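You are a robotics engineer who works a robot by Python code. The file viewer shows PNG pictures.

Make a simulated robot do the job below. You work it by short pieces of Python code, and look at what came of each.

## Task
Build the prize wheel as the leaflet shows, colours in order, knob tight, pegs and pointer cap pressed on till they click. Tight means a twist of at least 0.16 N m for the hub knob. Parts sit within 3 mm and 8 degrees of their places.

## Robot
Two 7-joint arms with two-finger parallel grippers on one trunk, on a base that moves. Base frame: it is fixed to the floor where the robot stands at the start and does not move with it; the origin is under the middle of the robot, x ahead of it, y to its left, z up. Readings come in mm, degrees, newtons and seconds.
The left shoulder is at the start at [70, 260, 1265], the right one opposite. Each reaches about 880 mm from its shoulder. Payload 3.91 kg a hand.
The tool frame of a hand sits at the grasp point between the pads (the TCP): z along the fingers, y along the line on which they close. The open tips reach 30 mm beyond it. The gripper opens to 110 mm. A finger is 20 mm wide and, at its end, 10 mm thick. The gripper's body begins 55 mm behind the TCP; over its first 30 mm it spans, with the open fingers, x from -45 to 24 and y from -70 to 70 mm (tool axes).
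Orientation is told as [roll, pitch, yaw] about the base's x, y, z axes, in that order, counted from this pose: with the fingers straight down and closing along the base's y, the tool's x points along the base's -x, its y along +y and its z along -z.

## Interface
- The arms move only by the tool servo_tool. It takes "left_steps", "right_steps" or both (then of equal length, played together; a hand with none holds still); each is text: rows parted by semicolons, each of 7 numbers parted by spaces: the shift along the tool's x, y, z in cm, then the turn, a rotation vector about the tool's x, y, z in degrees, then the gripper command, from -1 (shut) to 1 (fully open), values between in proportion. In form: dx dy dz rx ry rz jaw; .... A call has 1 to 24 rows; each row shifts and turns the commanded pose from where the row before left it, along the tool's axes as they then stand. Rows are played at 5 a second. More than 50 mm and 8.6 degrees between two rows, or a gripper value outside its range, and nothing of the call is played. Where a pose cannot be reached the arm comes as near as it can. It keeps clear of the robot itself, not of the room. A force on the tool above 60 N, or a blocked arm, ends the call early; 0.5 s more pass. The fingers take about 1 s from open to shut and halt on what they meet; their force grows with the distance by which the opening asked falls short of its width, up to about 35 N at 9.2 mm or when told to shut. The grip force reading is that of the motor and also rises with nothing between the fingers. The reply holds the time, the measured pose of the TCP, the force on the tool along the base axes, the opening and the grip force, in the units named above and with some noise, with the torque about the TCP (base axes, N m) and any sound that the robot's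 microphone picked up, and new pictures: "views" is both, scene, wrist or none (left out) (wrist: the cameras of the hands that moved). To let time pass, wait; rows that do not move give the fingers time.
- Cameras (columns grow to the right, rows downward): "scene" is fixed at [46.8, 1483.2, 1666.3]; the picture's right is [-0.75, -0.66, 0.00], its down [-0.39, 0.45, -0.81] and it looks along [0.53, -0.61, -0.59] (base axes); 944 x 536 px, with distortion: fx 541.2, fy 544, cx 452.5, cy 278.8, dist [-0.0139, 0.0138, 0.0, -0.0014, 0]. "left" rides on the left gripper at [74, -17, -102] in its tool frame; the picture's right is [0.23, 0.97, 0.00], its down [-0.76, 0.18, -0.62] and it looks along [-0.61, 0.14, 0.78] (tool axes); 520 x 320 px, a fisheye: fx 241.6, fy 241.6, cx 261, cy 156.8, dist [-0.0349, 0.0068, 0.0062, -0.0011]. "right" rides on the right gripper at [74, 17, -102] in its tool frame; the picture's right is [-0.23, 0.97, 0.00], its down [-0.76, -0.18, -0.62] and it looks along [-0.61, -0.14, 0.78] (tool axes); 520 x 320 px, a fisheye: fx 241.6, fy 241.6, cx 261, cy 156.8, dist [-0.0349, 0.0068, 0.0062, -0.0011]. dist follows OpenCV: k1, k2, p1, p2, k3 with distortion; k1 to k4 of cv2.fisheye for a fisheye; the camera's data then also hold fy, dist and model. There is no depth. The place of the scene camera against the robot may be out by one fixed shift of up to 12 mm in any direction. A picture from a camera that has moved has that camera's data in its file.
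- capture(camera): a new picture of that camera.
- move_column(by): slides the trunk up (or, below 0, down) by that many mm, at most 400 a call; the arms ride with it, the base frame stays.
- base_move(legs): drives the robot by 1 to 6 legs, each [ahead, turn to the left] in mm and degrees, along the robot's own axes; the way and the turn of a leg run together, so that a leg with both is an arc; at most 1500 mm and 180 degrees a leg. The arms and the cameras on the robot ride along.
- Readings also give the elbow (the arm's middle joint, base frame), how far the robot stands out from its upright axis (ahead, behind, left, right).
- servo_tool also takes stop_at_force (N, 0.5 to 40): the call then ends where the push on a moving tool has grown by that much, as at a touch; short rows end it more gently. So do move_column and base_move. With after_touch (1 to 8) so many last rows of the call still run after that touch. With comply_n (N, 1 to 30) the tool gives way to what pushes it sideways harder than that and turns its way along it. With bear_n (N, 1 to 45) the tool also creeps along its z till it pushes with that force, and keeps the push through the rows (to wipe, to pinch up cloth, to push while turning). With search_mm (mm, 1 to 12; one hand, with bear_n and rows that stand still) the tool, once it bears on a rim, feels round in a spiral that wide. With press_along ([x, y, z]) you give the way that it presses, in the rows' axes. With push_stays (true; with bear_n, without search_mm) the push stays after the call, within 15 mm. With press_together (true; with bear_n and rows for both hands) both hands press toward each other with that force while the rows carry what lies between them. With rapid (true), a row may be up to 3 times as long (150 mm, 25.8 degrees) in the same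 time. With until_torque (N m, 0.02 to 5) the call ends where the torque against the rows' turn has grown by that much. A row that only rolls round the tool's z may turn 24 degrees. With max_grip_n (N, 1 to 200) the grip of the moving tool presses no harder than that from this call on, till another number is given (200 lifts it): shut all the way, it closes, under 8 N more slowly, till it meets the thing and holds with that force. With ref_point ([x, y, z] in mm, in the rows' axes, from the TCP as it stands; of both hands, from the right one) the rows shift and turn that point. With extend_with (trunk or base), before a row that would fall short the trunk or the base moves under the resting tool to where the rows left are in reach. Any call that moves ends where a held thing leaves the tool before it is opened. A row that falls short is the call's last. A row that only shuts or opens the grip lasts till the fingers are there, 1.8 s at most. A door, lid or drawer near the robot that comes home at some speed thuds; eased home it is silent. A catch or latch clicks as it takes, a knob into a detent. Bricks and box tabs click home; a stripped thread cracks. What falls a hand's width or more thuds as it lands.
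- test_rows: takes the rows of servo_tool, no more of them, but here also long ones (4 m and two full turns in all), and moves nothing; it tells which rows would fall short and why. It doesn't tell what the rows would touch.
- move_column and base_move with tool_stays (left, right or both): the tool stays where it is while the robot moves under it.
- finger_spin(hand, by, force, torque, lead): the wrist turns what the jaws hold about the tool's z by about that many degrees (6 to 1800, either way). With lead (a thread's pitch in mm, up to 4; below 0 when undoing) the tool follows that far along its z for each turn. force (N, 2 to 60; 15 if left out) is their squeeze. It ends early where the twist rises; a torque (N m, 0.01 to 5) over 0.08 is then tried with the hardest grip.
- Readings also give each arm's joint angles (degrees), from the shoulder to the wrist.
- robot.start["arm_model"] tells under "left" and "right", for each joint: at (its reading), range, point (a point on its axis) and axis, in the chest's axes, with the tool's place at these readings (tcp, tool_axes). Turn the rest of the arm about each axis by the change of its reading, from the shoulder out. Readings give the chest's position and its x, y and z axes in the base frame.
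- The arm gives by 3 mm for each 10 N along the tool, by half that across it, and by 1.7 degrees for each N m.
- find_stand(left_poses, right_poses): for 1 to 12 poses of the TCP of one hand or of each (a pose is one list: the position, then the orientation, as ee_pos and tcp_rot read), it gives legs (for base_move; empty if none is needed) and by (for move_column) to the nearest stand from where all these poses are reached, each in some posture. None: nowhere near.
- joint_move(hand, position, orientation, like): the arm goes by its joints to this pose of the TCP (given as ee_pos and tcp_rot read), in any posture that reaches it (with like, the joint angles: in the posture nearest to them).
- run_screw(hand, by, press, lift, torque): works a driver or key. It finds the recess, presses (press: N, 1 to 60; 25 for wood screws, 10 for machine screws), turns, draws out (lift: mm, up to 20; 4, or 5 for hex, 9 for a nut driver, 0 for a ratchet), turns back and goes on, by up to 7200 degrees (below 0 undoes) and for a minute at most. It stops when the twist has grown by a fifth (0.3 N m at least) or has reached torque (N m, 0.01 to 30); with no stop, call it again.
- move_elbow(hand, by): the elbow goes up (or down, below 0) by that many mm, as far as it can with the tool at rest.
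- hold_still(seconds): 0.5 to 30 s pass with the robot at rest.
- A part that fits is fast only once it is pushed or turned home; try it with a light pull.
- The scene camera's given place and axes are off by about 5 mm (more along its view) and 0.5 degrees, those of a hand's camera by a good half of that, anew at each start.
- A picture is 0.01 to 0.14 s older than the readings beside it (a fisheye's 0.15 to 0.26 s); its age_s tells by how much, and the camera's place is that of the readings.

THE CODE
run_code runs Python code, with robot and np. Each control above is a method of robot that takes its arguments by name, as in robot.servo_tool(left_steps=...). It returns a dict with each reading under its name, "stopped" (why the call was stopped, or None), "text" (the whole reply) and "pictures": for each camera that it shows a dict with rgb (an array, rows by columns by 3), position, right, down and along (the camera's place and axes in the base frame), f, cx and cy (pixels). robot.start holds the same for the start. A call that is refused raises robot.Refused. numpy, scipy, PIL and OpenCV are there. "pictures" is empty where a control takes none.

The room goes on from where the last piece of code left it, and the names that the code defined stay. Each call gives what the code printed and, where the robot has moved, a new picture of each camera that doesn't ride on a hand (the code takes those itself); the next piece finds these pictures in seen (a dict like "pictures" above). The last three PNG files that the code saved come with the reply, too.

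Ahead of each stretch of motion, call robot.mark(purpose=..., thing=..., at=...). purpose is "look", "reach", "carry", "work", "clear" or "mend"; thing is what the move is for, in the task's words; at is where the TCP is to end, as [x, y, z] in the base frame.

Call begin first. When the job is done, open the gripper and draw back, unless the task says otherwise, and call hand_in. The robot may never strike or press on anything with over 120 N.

Request:
begin()

```text
The code runs in /workdir/runs/start0.
time_s: 0.0
left_ee_pos: [376.0, 89.2, 1159.2]
left_tcp_rot: [-0.1, 0.1, 0.0]
left_contact_force: [-0.3, 1.3, 0.3]
left_ft_torque: [-0.04, 0.01, 0.02]
left_grip_width: 110.1
left_gripper_force: 0.0
left_joint angles: [118.8, 15.5, -89.3, 127.5, -78.9, 26.9, -155.1]
left_elbow: [396.7, 332.5, 1444.0]
right_ee_pos: [499.7, -372.3, 1128.1]
right_tcp_rot: [-0.1, 0.0, 0.0]
right_contact_force: [-0.4, 0.3, -0.2]
right_ft_torque: [0.02, -0.01, -0.01]
right_grip_width: 109.9
right_gripper_force: 0.1
right_joint angles: [122.8, 47.4, -116.1, 104.7, -83.6, 20.7, 143.4]
right_elbow: [310.2, -516.7, 1404.1]
trunk travel left (down, up): [-775.0, 165.0]
robot x, y, heading: [-0.9, -1.0, 0.0]
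stands out: [554.0, 284.0, 396.0, 600.0]
chest position: [-0.1, 0.3, 1265.2]
chest axes: [[1.0, 0.0, -0.0002], [0.0, 1.0, 0.0001], [0.0002, -0.0001, 1.0]]
at 0 s; pictures: scene
```

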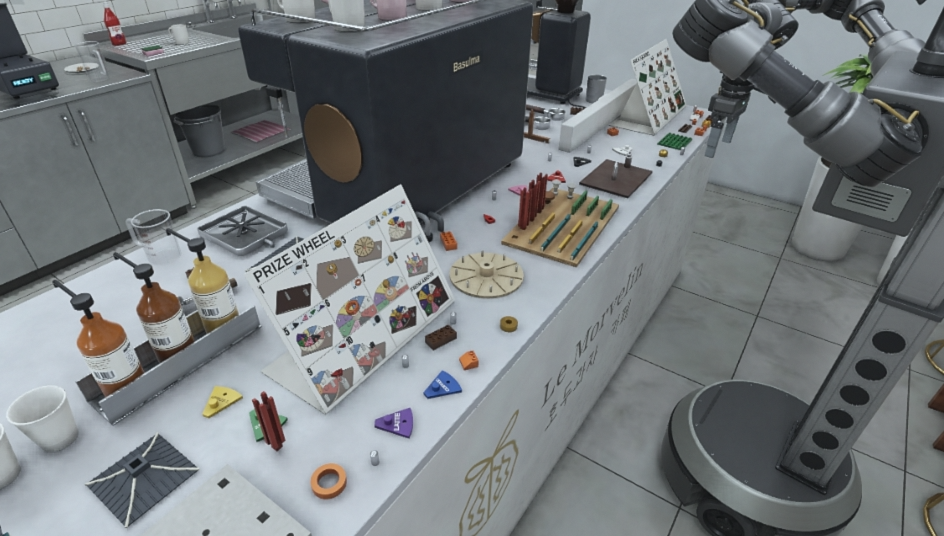

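```python
from PIL import Image
import cv2
print(robot.start.keys())
print(robot.start['arm_model'])
print([m for m in dir(robot) if not m.startswith('_')])
pics={}
for c in ['scene','left','right']:
    r=robot.capture(camera=c)
    p=r['pictures'][c]
    pics[c]=p
    print(c,{k:v for k,v in p.items() if k!='rgb'})
def save(img,name,s=2,box=None):
    im=Image.fromarray(np.asarray(img).astype(np.uint8))
    if box: im=im.crop(box)
    im=im.resize((int(im.width*s),int(im.height*s)),Image.LANCZOS)
    im.save(name)
save(pics['scene']['rgb'],'s0.png',5,(230,170,470,420))
save(pics['left']['rgb'],'l0.png',2)
save(pics['right']['rgb'],'r0.png',2)
```

```text
dict_keys(['stopped', 'text', 'time_s', 'left_ee_pos', 'left_tcp_rot', 'left_contact_force', 'left_ft_torque', 'left_grip_width', 'left_gripper_force', 'left_joint angles', 'left_elbow', 'right_ee_pos', 'right_tcp_rot', 'right_contact_force', 'right_ft_torque', 'right_grip_width', 'right_gripper_force', 'right_joint angles', 'right_elbow', 'trunk travel left (down, up)', 'robot x, y, heading', 'stands out', 'chest position', 'chest axes', 'pictures', 'arm_model'])
{'left': {'at': [118.78, 15.52, -89.34, 127.52, -78.87, 26.9, -155.13], 'range': [[-66.0, 170.0], [-23.0, 147.0], [-147.0, 147.0], [2.0, 144.0], [-84.0, 84.0], [-115.0, 115.0], [-172.0, 172.0]], 'point': [[69.8, 188.0, 0.1], [69.8, 260.3, 0.1], [165.6, 290.7, 52.7], [396.4, 331.7, 180.0], [344.3, 104.9, 154.0], [376.2, 90.2, 84.9], [376.2, 90.2, 29.9]], 'axis': [[0.0, -1.0, 0.0001], [-0.4816, 0.0001, 0.8764], [-0.8444, -0.2677, -0.464], [0.4843, -0.0112, -0.8748], [-0.8092, 0.3745, -0.4528], [0.4199, 0.9076, 0.0002], [-0.0005, 0.0, 1.0]], 'slides': [False, False, False, False, False, False, False], 'tcp': [376.2, 90.2, -105.1], 'tool_axes': [[-1.0, -0.0008,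 -0.0005], [-0.0008, 1.0, 0.0], [0.0005, 0.0, -1.0]]}, 'right': {'at': [122.84, 47.35, -116.06, 104.67, -83.65, 20.65, 143.43], 'range': [[-66.0, 170.0], [-23.0, 147.0], [-147.0, 147.0], [2.0, 144.0], [-84.0, 84.0], [-115.0, 115.0], [-172.0, 172.0]], 'point': [[69.8, -187.6, 0.1], [69.8, -260.0, 0.1], [134.4, -343.5, 41.8], [309.8, -519.4, 138.9], [477.7, -356.9, 125.8], [499.7, -373.1, 53.3], [499.7, -373.1, -1.7]], 'axis': [[0.0, -1.0, 0.0001], [0.5424, -0.0001, -0.8401], [0.5692, -0.7355, 0.3676], [-0.2158, 0.2977, 0.9299], [0.7515, -0.5574, 0.3529], [0.5957, 0.8032, 0.0001], [0.0002, 0.0, -1.0]], 'slides': [False, False, False, False, False, False, False], 'tcp': [499.8, -373.1, -136.7], 'tool_axes': [[-1.0, -0.0001, -0.0002], [-0.0001, 1.0, 0.0], [0.0002, 0.0, -1.0]]}}
['Refused', 'start']
scene {'position': array([  46.8, 1483.2, 1666.3]), 'right': array([-0.7544, -0.6564,  0.    ]), 'down': array([-0.3892,  0.4473, -0.8053]), 'along': array([ 0.5286, -0.6075, -0.5929]), 'f': 541.2, 'cx': 452.5, 'cy': 278.8, 'fy': 544.0, 'dist': array([-0.0139,  0.0138,  0.    , -0.0014,  0.    ]), 'model': 'radial', 'age_s': 0.038}
left {'position': array([ 303.9,   72. , 1262.7]), 'right': array([-0.2273,  0.9739, -0.0017]), 'down': array([0.7602, 0.1784, 0.6247]), 'along': array([ 0.6086,  0.1407, -0.7809]), 'f': 241.6, 'cx': 261.0, 'cy': 156.8, 'fy': 241.6, 'dist': array([-0.0349,  0.0068,  0.0062, -0.0011]), 'model': 'fisheye', 'age_s': 0.236}
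right {'position': array([ 426.7, -356.2, 1230. ]), 'right': array([0.2277, 0.9738, 0.0011]), 'down': array([ 0.7612, -0.1787,  0.6234]), 'along': array([ 0.6072, -0.1412, -0.7819]), 'f': 241.6, 'cx': 261.0, 'cy': 156.8, 'fy': 241.6, 'dist': array([-0.0349,  0.0068,  0.0062, -0.0011]), 'model': 'fisheye', 'age_s': 0.181}
at 0 s; pictures: s0.png, l0.png, r0.png
```

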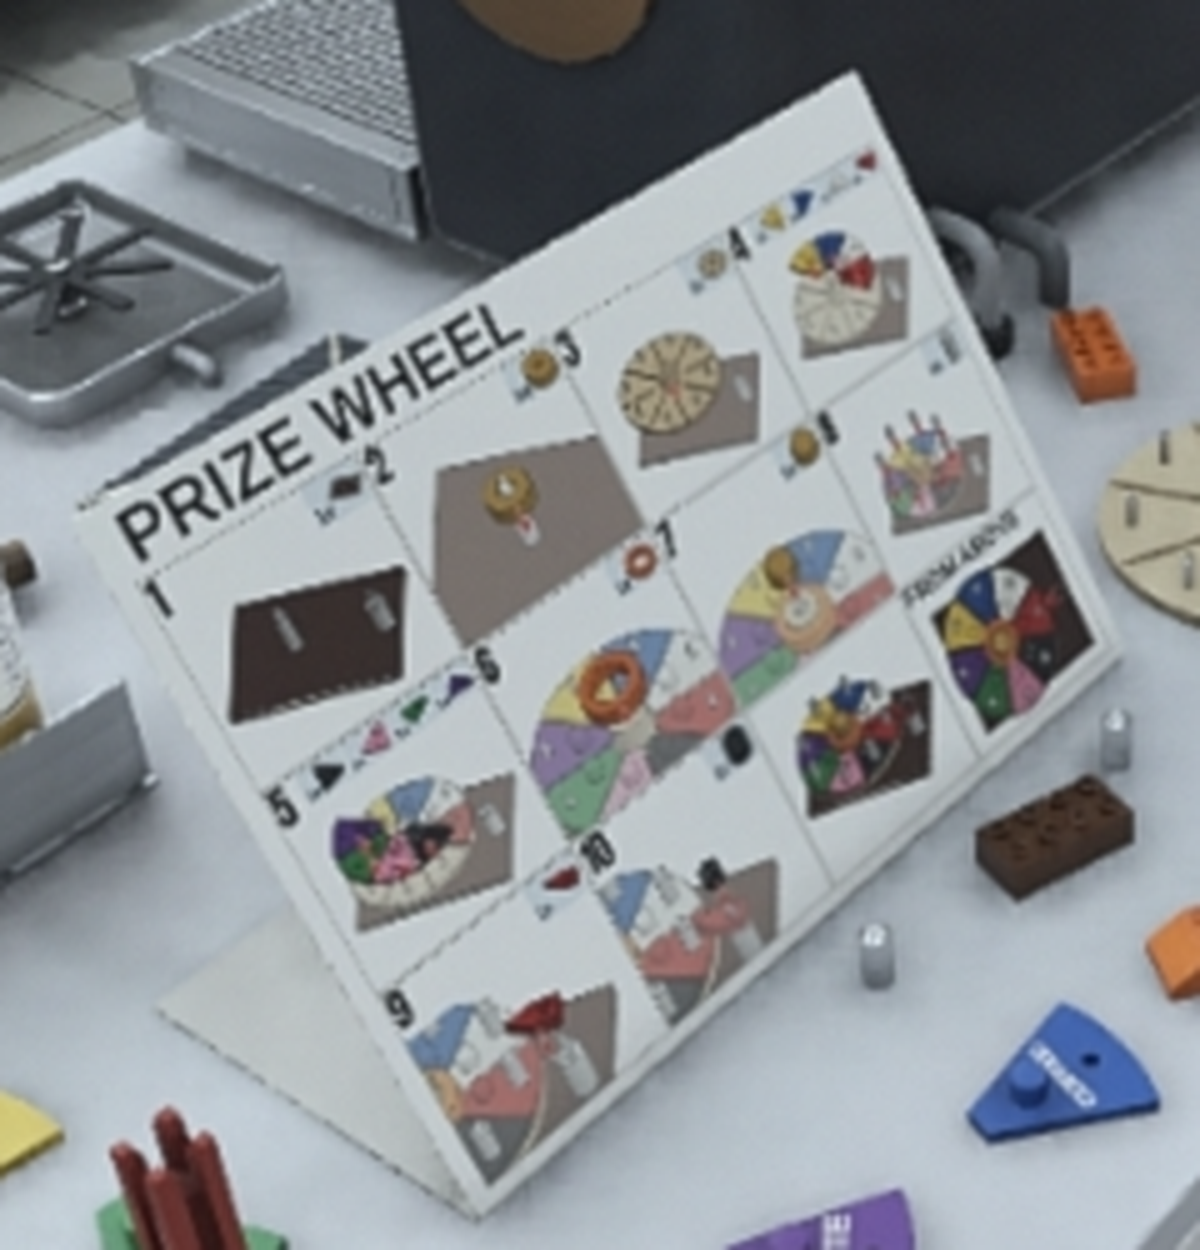

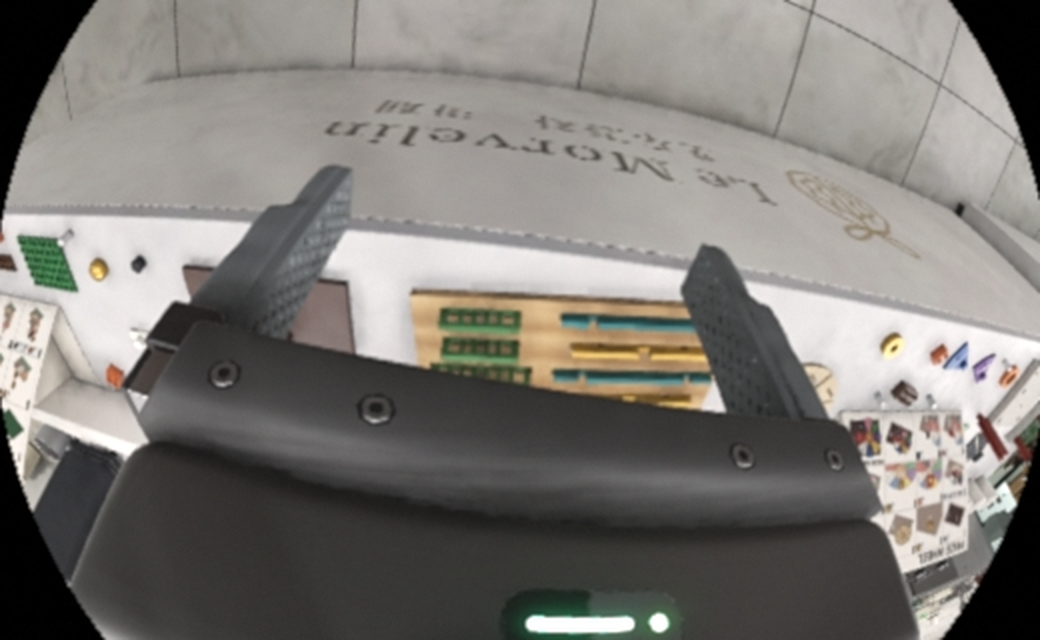

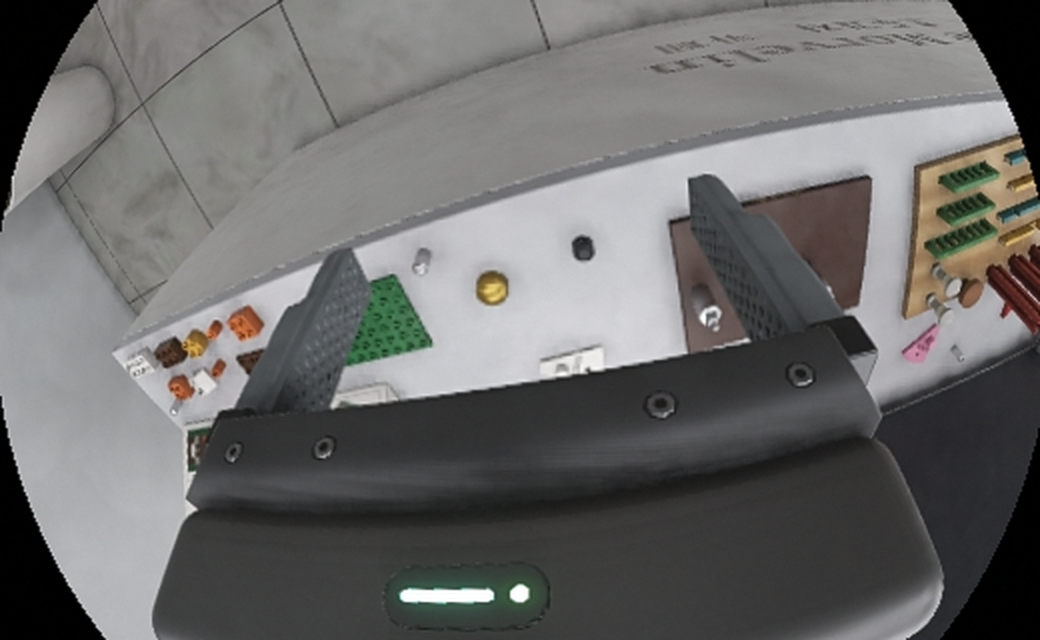

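```python
def avgcap(c,n=6):
    acc=None
    for i in range(n):
        p=robot.capture(camera=c)['pictures'][c]
        acc=p['rgb'].astype(float) if acc is None else acc+p['rgb']
    p=dict(p); p['rgb']=(acc/n).round().astype(np.uint8)
    return p
S0=avgcap('scene',8)
save(S0['rgb'],'s1.png',5,(480,80,730,280))
save(S0['rgb'],'s2.png',4,(180,300,530,536))
save(S0['rgb'],'s3.png',5,(400,160,640,360))
print(robot.capture(camera='scene').keys())
```

```text
dict_keys(['stopped', 'text', 'taken', 'pictures'])
at 0 s; pictures: s1.png, s2.png, s3.png
```

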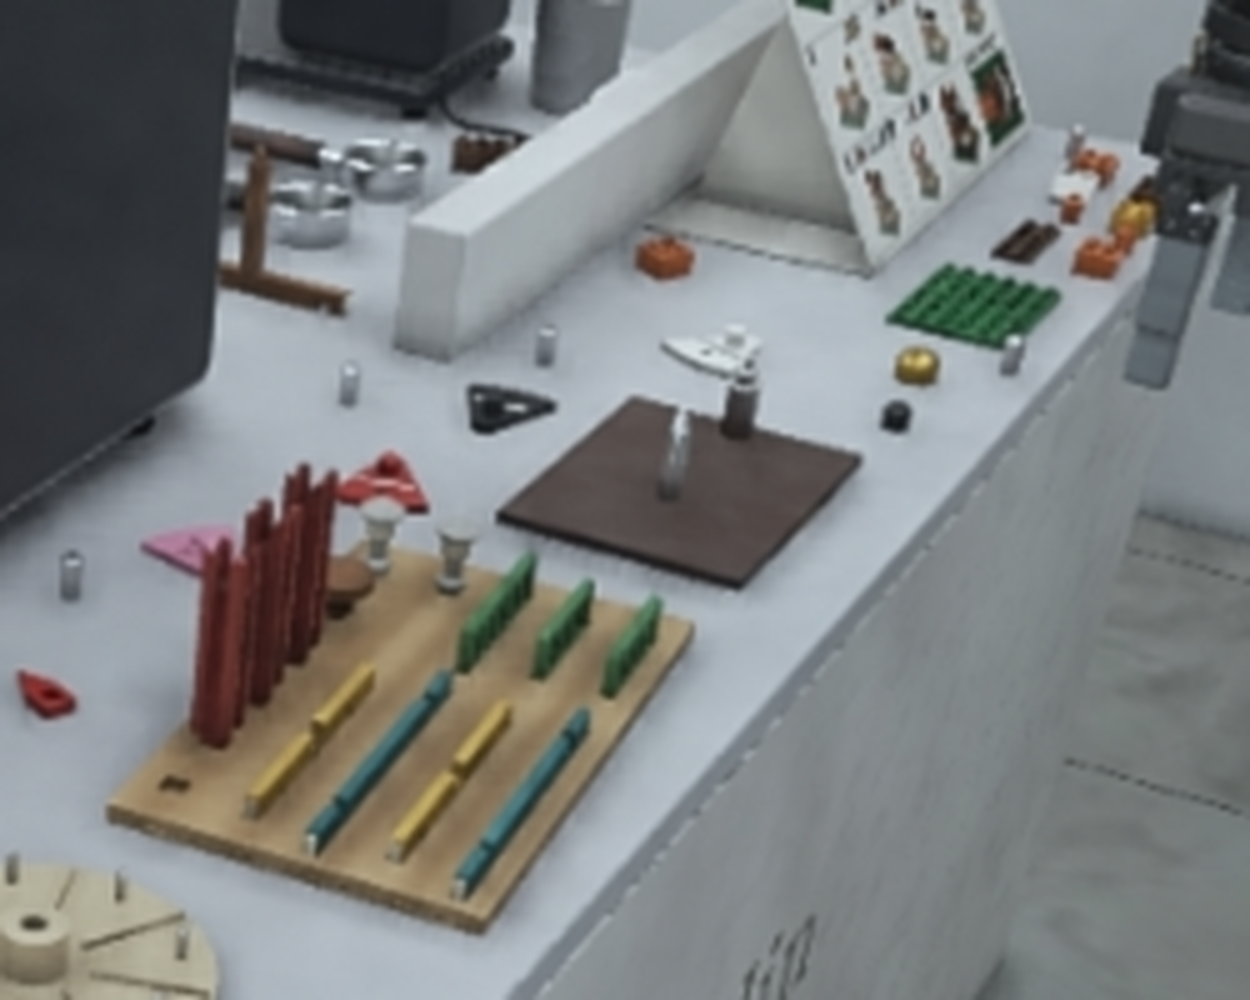

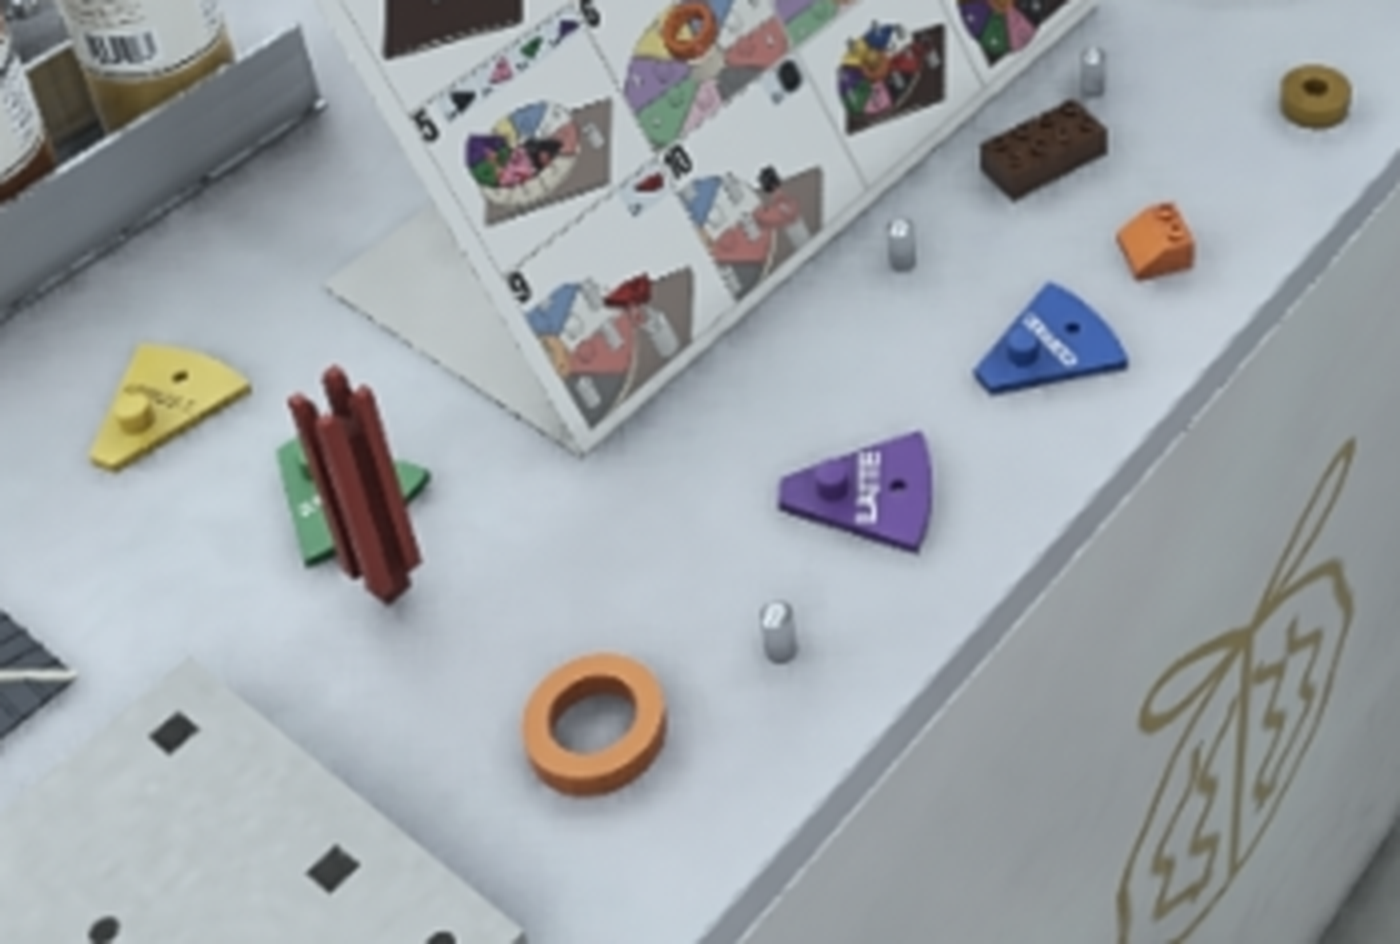

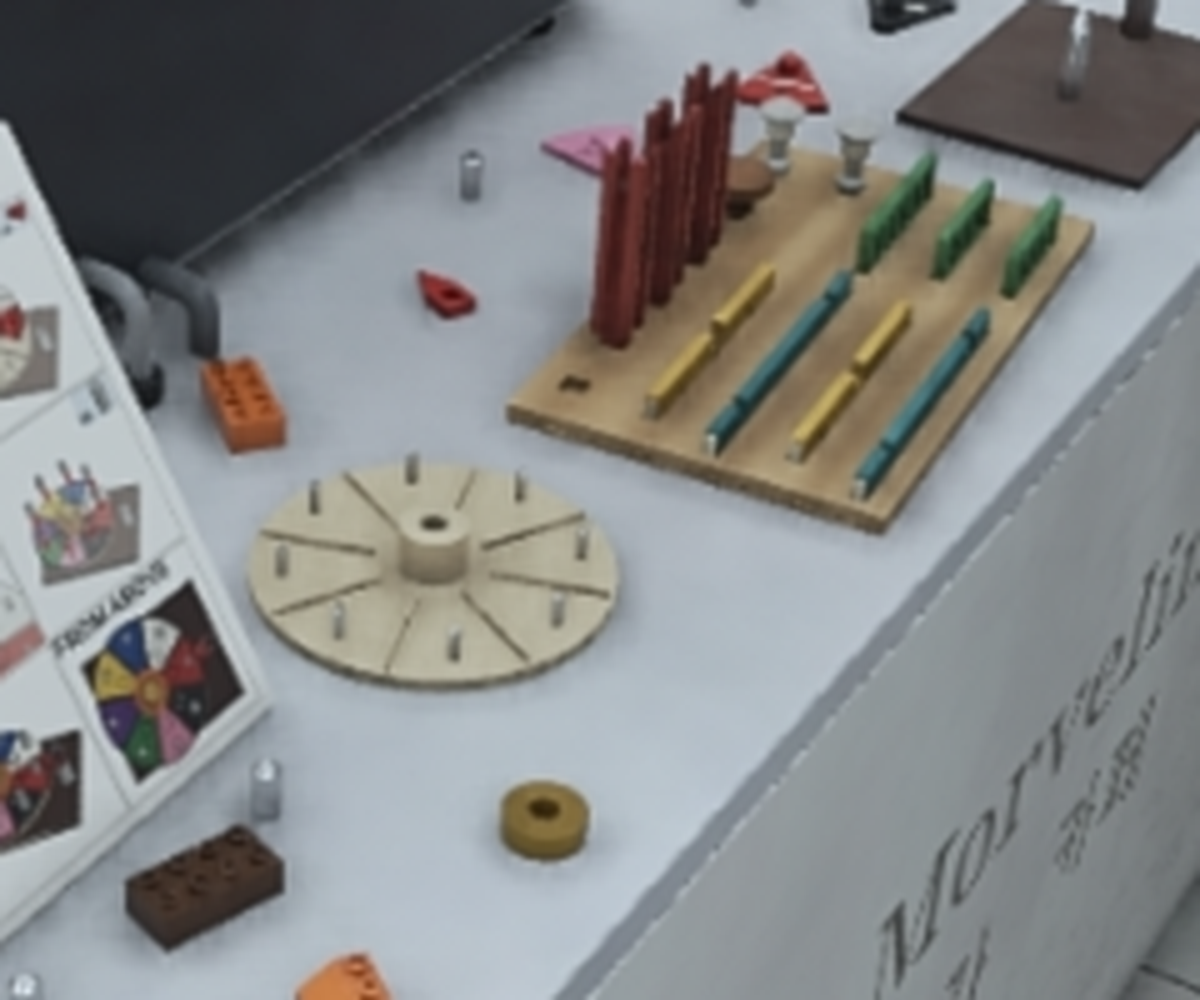

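```python
from scipy.spatial.transform import Rotation as Rot
def Kof(p): return np.array([[p['f'],0,p['cx']],[0,p['fy'],p['cy']],[0,0,1.]])
def Rof(p): return np.array([p['right'],p['down'],p['along']],float)
def ray(p,uv):
    uv=np.array(uv,float).reshape(-1,1,2)
    if p['model']=='fisheye':
        n=cv2.fisheye.undistortPoints(uv,Kof(p),np.array(p['dist'],float)).reshape(-1,2)
    else:
        n=cv2.undistortPoints(uv,Kof(p),np.array(p['dist'],float)).reshape(-1,2)
    d=np.c_[n,np.ones(len(n))]@Rof(p)
    return d/np.linalg.norm(d,axis=1,keepdims=True)
def proj(p,X):
    X=np.array(X,float).reshape(-1,3)
    c=(X-p['position'])@Rof(p).T
    if p['model']=='fisheye':
        r=np.hypot(c[:,0],c[:,1]); th=np.arctan2(r,c[:,2]); k=p['dist']
        td=th*(1+k[0]*th**2+k[1]*th**4+k[2]*th**6+k[3]*th**8)
        s=td/np.maximum(r,1e-9)
        return np.c_[p['f']*c[:,0]*s+p['cx'],p['fy']*c[:,1]*s+p['cy']]
    uv,_=cv2.projectPoints(c.reshape(-1,1,3),np.zeros(3),np.zeros(3),Kof(p),np.array(p['dist'],float))
    return uv.reshape(-1,2)
def onz(p,uv,z):
    d=ray(p,uv); t=(z-p['position'][2])/d[:,2]
    return p['position']+d*t[:,None]
def tri(obs):
    A=np.zeros((3,3));b=np.zeros(3);L=[]
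    for p,uv in obs:
        d=ray(p,uv)[0];M=np.eye(3)-np.outer(d,d);A+=M;b+=M@p['position'];L.append((M,p['position']))
    X=np.linalg.solve(A,b)
    return X,[float(np.linalg.norm(M@(X-o))) for M,o in L]
np.set_printoptions(precision=1,suppress=True,linewidth=150)
R0=avgcap('right',6);L0=avgcap('left',6)
def s1(u,v): return (480+u/5-0.4,80+v/5-0.4)
def s2(u,v): return (180+u/4-0.4,300+v/4-0.4)
def s3(u,v): return (400+u/5-0.4,160+v/5-0.4)
def h2(u,v): return (u/2-.25,v/2-.25)
print('knob',tri([(S0,s1(917,366)),(R0,h2(492,287)),(L0,h2(98,269))]))
print('cap',tri([(S0,s1(896,415)),(R0,h2(583,247)),(L0,h2(139,263))]))
print('base corner',tri([(S0,s1(742,580)),(R0,h2(871,177)),(L0,h2(349,280))]))
print('base corner',tri([(S0,s1(862,457)),(R0,h2(669,220)),(L0,h2(184,266))]))
print('board corner',tri([(S0,s1(693,622)),(R0,h2(917,165)),(L0,h2(412,292))]))
print('spacer',tri([(S0,s3(545,815)),(L0,h2(892,346))]))
save(R0['rgb'],'r0.png',4,(180,60,520,220))
save(L0['rgb'],'l0.png',6,(380,130,520,300))
```

```text
knob (array([ 684.2, -447.7,  855.2]), [9.663652271598147, 4.952058492116642, 7.267767434908452])
cap (array([ 659.8, -354.7,  854.4]), [9.675379552330769, 4.297022999690492, 6.678935156793897])
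base corner (array([628.4, -46.4, 855. ]), [8.967462722444544, 1.6538268554125428, 7.937778102112089])
base corner (array([ 648.6, -272. ,  854.5]), [9.28845533188616, 4.926366035300613, 5.128272830557885])
board corner (array([624.8,  25.1, 854.8]), [10.143917239127386, 5.879537466517642, 4.459466580021338])
spacer (array([558.2, 697.7, 856.5]), [3.6931460447607285, 3.6931460447605375])
at 0 s; pictures: r0.png, l0.png
```

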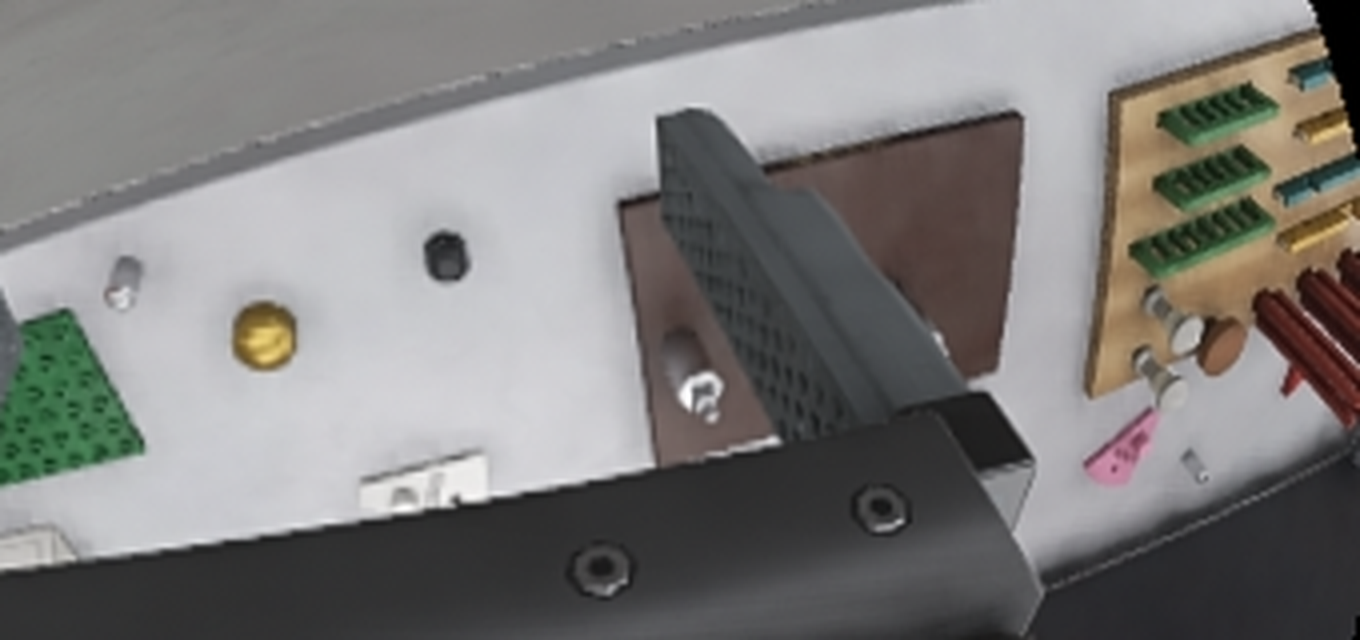

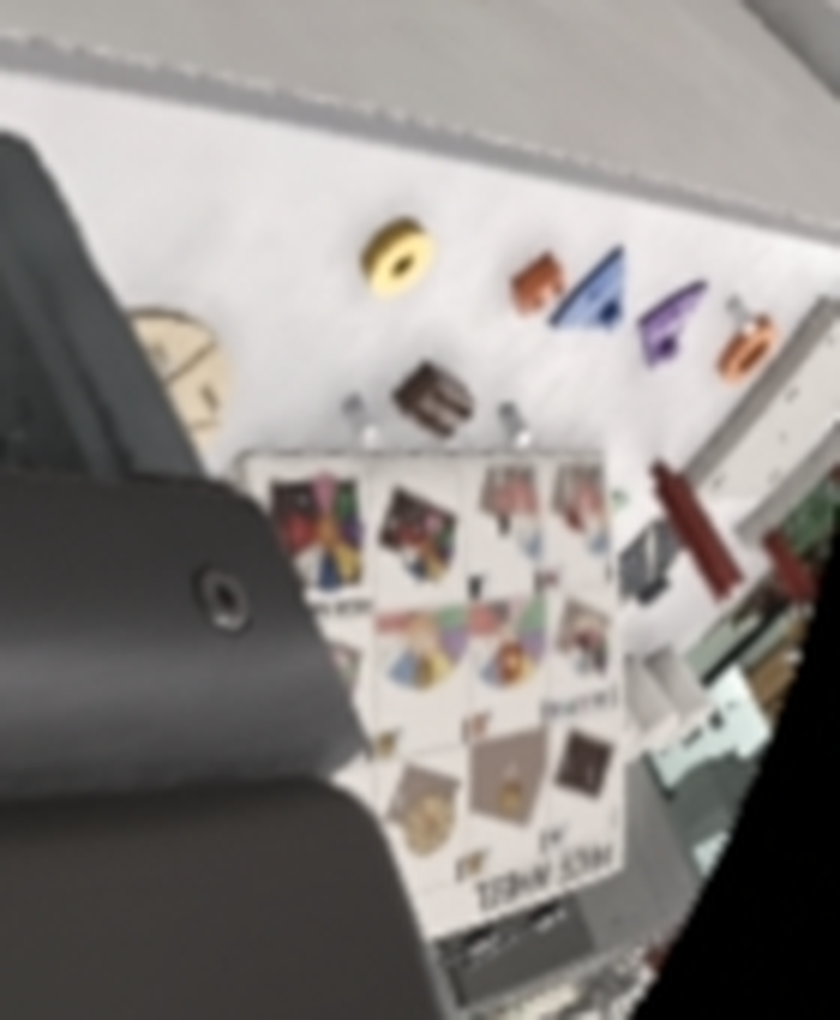

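```python
from PIL import ImageDraw
def ortho(p,z,x0,x1,y0,y1,s=1.0,name=None,grid=50):
    # picture: up = +x, left = +y
    W=int((y1-y0)*s);H=int((x1-x0)*s)
    uu,vv=np.meshgrid(np.arange(W),np.arange(H))
    X=np.c_[(x1-(vv.ravel()+.5)/s),(y1-(uu.ravel()+.5)/s),np.full(W*H,z)]
    c=(X-p['position'])@Rof(p).T
    if p['model']=='fisheye': uv=proj(p,X)
    else:
        k=p['dist'];x=c[:,0]/c[:,2];y=c[:,1]/c[:,2];r2=x*x+y*y
        rad=1+k[0]*r2+k[1]*r2*r2+k[4]*r2**3
        xd=x*rad+2*k[2]*x*y+k[3]*(r2+2*x*x);yd=y*rad+k[2]*(r2+2*y*y)+2*k[3]*x*y
        uv=np.c_[p['f']*xd+p['cx'],p['fy']*yd+p['cy']]
    img=cv2.remap(p['rgb'],uv[:,0].reshape(H,W).astype(np.float32),uv[:,1].reshape(H,W).astype(np.float32),cv2.INTER_CUBIC)
    if name:
        im=Image.fromarray(img);d=ImageDraw.Draw(im,'RGBA')
        if grid:
            for x in np.arange(np.ceil(x0/grid)*grid,x1,grid):
                d.line([(0,(x1-x)*s),(W,(x1-x)*s)],fill=(0,255,255,70));d.text((2,(x1-x)*s),str(int(x)),fill=(255,0,0))
            for y in np.arange(np.ceil(y0/grid)*grid,y1,grid):
                d.line([((y1-y)*s,0),((y1-y)*s,H)],fill=(0,255,255,70));d.text(((y1-y)*s+2,2),str(int(y)),fill=(255,0,0))
        im.save(name)
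    return img
ortho(S0,850,400,1100,400,1450,1.4,'o1.png')
ortho(S0,850,450,1200,-700,550,1.2,'o2.png')
src=np.float32([[230+76/5,170+512/5],[230+853/5,170+72/5],[230+1120/5,170+655/5],[230+482/5,170+1212/5]])-0.4
Hm=cv2.getPerspectiveTransform(src,np.float32([[20,20],[1420,20],[1420,1120],[20,1120]]))
Image.fromarray(cv2.warpPerspective(S0['rgb'],Hm,(1440,1140),flags=cv2.INTER_LANCZOS4)).save('leaf.png')
```

```text
at 0 s; pictures: o1.png, o2.png, leaf.png
```

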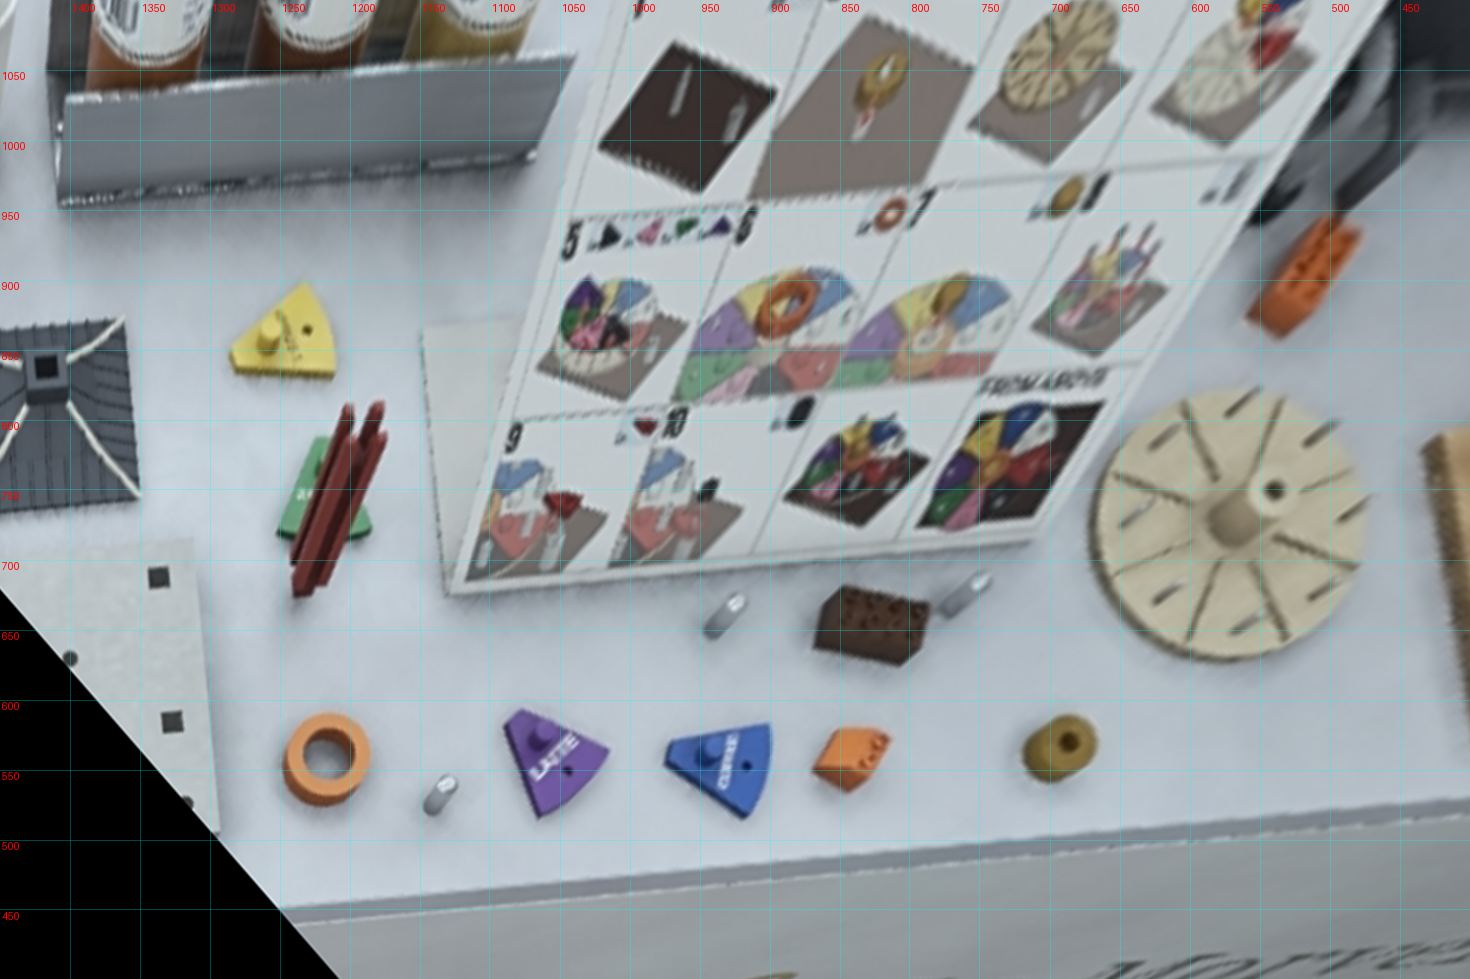

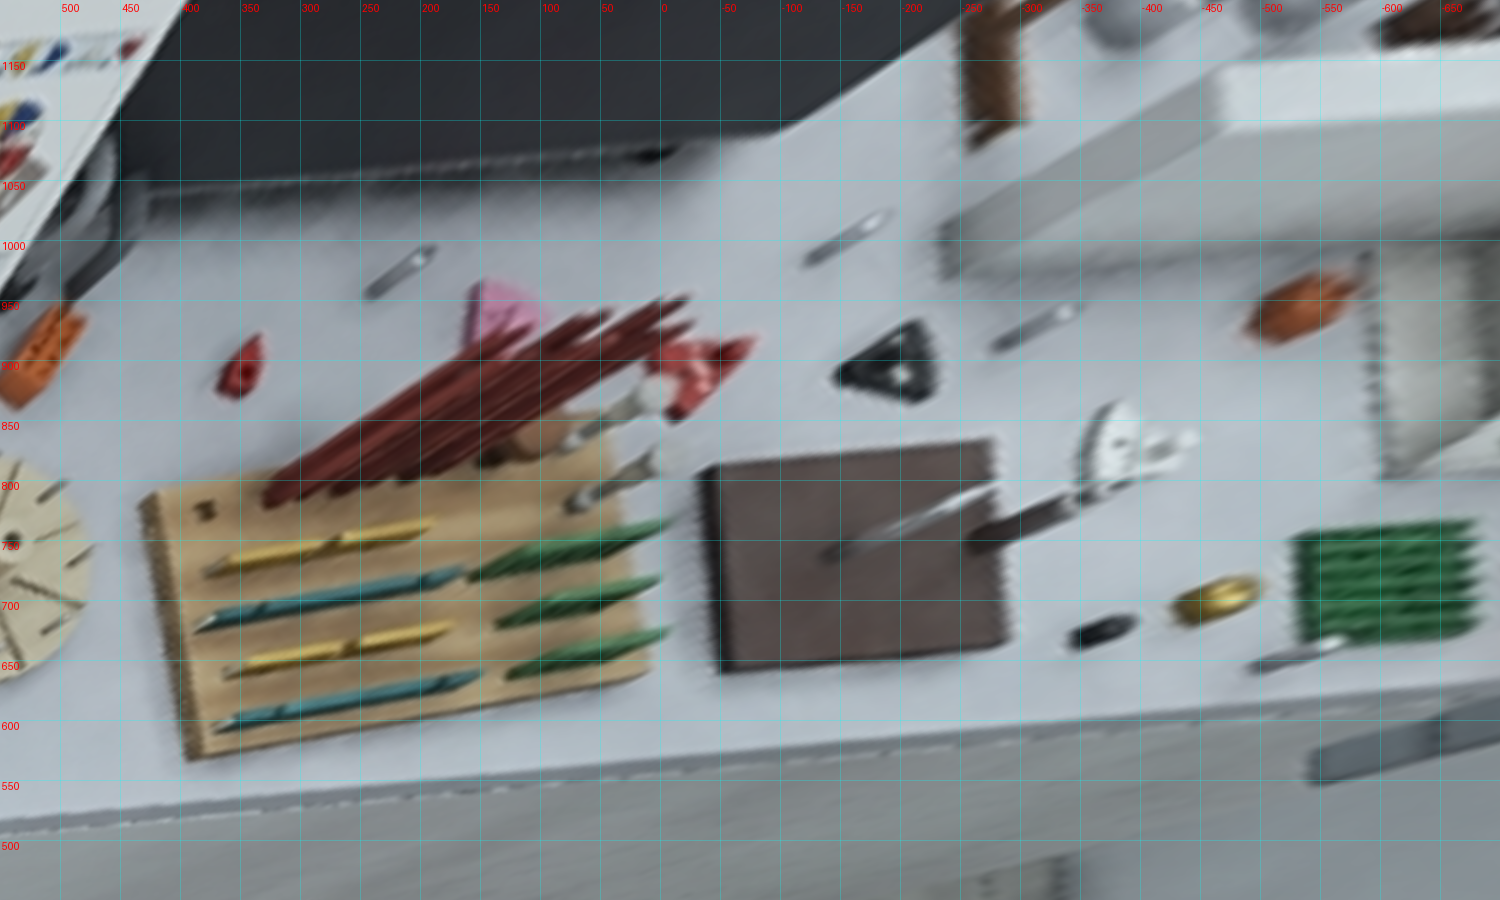

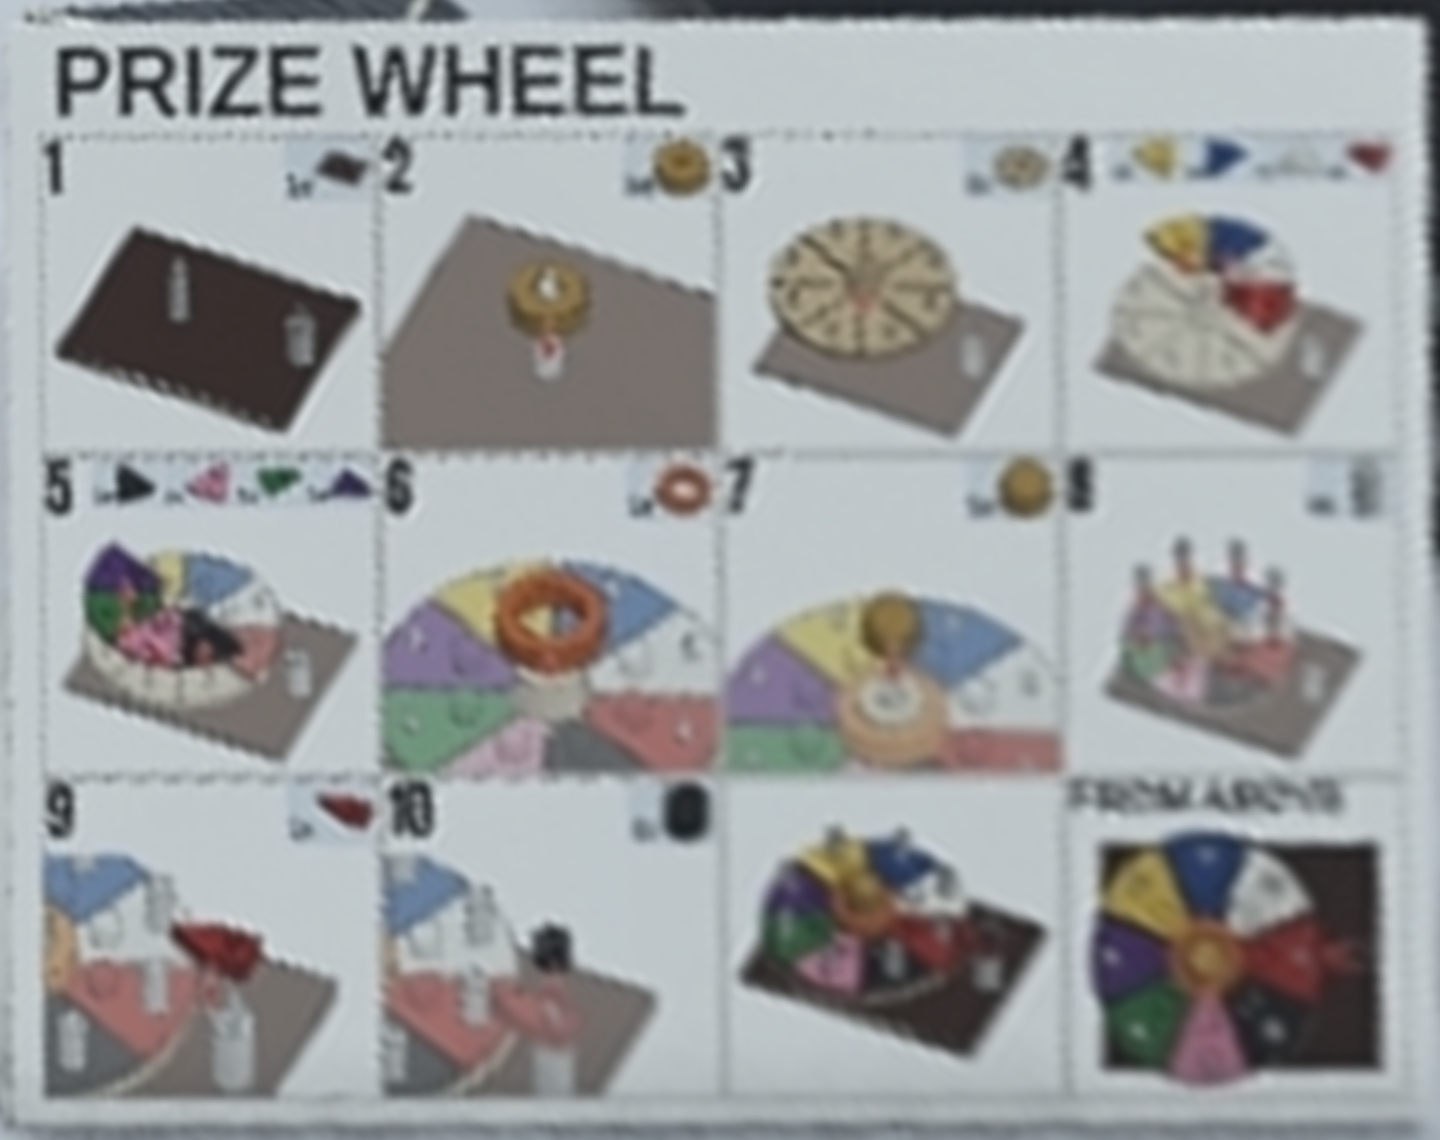

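```python
from scipy.optimize import least_squares
AM=robot.start['arm_model']
def rotm(a,t):
    K=np.array([[0,-a[2],a[1]],[a[2],0,-a[0]],[-a[1],a[0],0]]);return np.eye(3)+np.sin(t)*K+(1-np.cos(t))*K@K
for h in AM:
    AM[h]['A']=np.array(AM[h]['axis'],float);AM[h]['A']/=np.linalg.norm(AM[h]['A'],axis=1,keepdims=True)
    AM[h]['P']=np.array(AM[h]['point'],float)
def fk(h,q,jac=False):
    m=AM[h];R=np.eye(3);t=np.zeros(3);pts=[];ax=[]
    for i in range(7):
        pts.append(R@m['P'][i]+t);ax.append(R@m['A'][i])
        Ri=rotm(m['A'][i],np.radians(q[i]-m['at'][i]));ti=m['P'][i]-Ri@m['P'][i]
        t=R@ti+t;R=R@Ri
    p=R@np.array(m['tcp'])+t;Rt=R@np.array(m['tool_axes']).T
    if jac:
        ax=np.array(ax);pts=np.array(pts)
        return p,Rt,np.vstack([np.cross(ax,p-pts).T,ax.T*200]),pts
    return p,Rt,np.array(pts)
RD=np.diag([-1.,1,-1])
def Rrpy(rpy): return Rot.from_euler('xyz',rpy,degrees=True).as_matrix()@RD
def rpyR(R): return Rot.from_matrix(R@RD).as_euler('xyz',degrees=True)
def Rz(a): return rotm([0,0,1],np.radians(a))
def ik(h,p,R,q0,margin=4,it=60):
    rg=np.array(AM[h]['range']);lo=rg[:,0]+margin;hi=rg[:,1]-margin;q=np.clip(np.array(q0,float),lo,hi)
    for k in range(it):
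        pp,RR,J,_=fk(h,q,True)
        e=np.r_[p-pp,200*Rot.from_matrix(R@RR.T).as_rotvec()]
        if np.linalg.norm(e)<0.5: return q,True
        if np.linalg.norm(e)>100:e=e*100/np.linalg.norm(e)
        free=np.ones(7,bool)
        for _ in range(3):
            Jf=J*free;dq=np.degrees(Jf.T@np.linalg.solve(Jf@Jf.T+100*np.eye(6),e))
            bad=((q<=lo+1e-6)&(dq<0))|((q>=hi-1e-6)&(dq>0))
            if not bad.any():break
            free&=~bad
        q=np.clip(q+dq,lo,hi)
    return q,False
import time
t0=time.time()
for dz in [-390,-250,-150]:
    print('tcp below shoulder',dz)
    for x in range(800,-301,-100):
        row=''
        for y in range(400,-1001,-100):
            ok=False
            for q0 in [AM['right']['at'],[60,60,-90,70,-40,40,100]]:
                AM['right']['range'][6]=[-720,720]
                q,ok=ik('right',np.array([x,y,dz],float),RD,q0,it=30)
                if ok:break
            row+=(f'{int(round(q[6])):5d}' if ok else '    .')
        print(f'{x:5d}',row)
AM['right']['range'][6]=[-172,172]
print(time.time()-t0)
```

```text
tcp below shoulder -390
  800     .    .    .    .    .    .    .    .    .    .    .    .    .    .    .
  700     .    .    .    .    .    .    .    .    .    .    .    .    .    .    .
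  600     .    .    .    .  155  154  148  138  126  112   99    .    .    .    .
  500     .    .    .  166  176  172  164  152  137  121  105   89    .    .    .
  400     .    .    .  193  195  191  180  164  144  125  106   90   80    .    .
  300     .    .    .    .  216  214  202  178  150  125  103   85   74    .    .
  200     .    .    .    .    .    .    .    .    .  119   95   76   63   80    .
  100     .    .    .    .    .    .    .    .    .  102   85   73   61   78    .
    0     .    .    .    .    .    .    .    .    .   73   68   60   58    .    .
 -100     .    .    .    .    .    .    .    .    .   58   63   43   59    .    .
 -200     .    .    .    .    .    .    .    .   33    .    .   45   29    .    .
 -300     .    .    .    .    .    .    .    .    .    .    .   23    .    .    .
tcp below shoulder -250
  800     .    .    .    .    .    .    .    .    .    .    .    .    .    .    .
  700     .    .    .    .    .    .  126  118    .    .    .    .    .    .    .
  600     .    .    .    .  159  158  151  141  127  110   89    .    .    .    .
  500     .    .    .  180  182  179  170  157  141  122  102   80    .    .    .
  400     .    .    .  201  203  200  190  174  152  130  107   85    .    .    .
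  300     .    .    .    .  226    .    .    .    .  134  110   88    .    .    .
  200     .    .    .    .    .    .    .    .    .    .  105   86   62   54    .
  100     .    .    .    .    .    .    .    .    .    .   94   75   59   42    .
    0     .    .    .    .    .    .    .    .    .    .   77   65   52   30    .
 -100     .    .    .    .    .    .    .    .    .   54   65   54   46   41    .
 -200     .    .    .    .    .    .    .    .    .    .   53   49   40    .    .
 -300     .    .    .    .    .    .    .    .    .    .    .   41    .    .    .
tcp below shoulder -150
  800     .    .    .    .    .    .    .    .    .    .    .    .    .    .    .
  700     .    .    .    .    .    .    .    .    .    .    .    .    .    .    .
  600     .    .    .    .  155  155  149  138  123  105    .    .    .    .    .
  500     .    .    .  178  181  178  170  156  140  121  100    .    .    .    .
  400     .    .    .  201  203  200  191  174  153    .    .    .    .    .    .
  300     .    .    .  222  227    .    .    .    .  135  110   87    .    .    .
  200     .    .    .    .    .    .    .    .    .    .  106   83   60   50    .
  100     .    .    .    .    .    .    .    .    .    .   94   74   54   37    .
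    0     .    .    .    .    .    .    .    .    .    .    .   60   42   21    .
 -100     .    .    .    .    .    .    .    .    .    .    .    .   35   32    .
 -200     .    .    .    .    .    .    .    .    .    .    .   61   27    .    .
 -300     .    .    .    .    .    .    .    .    .    .    .    .   31    .    .
16.19028115272522
at 0 s; pictures: none, as the robot has not moved
```

```python
ortho(S0,0,-900,800,-1300,1200,0.5,'o1.png',100)
ortho(S0,240,-700,700,-700,700,0.7,'o2.png',100)
def l6(u,v): return (380+u/6-.42,130+v/6-.42)
def sl(u,v): return (230+u/5-.4,170+v/5-.4)
print('leaf BR',tri([(S0,sl(1120,655)),(L0,l6(240,455))]))
print('leaf BL',tri([(S0,sl(482,1212)),(L0,l6(607,455))]))
print('leaf TL',tri([(S0,sl(76,512)),(L0,l6(622,868))]))
print('pillar top',tri([(S0,s2(335,395)),(L0,l6(728,590))]))
print('pillar foot',onz(S0,s2(385,590),848))
print('far peg',onz(S0,s1(1075,152),848))
save(S0['rgb'],'s1.png',12,(660,90,730,160))
```

```text
leaf BR (array([713. , 711.1, 847.3]), [2.9901862062416495, 2.990186206241709])
leaf BL (array([ 670. , 1130. ,  854.4]), [2.4394531380008413, 2.4394531380007716])
leaf TL (array([ 819.8, 1143.8, 1116.2]), [2.240855945777403, 2.240855945777458])
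pillar top (array([ 675.4, 1234.1,  978.7]), [1.843236228824537, 1.8432362288245543])
pillar foot [[ 682.5 1235.9  848. ]]
far peg [[  790.2 -1010.2   848. ]]
at 0 s; pictures: o1.png, o2.png, s1.png
```

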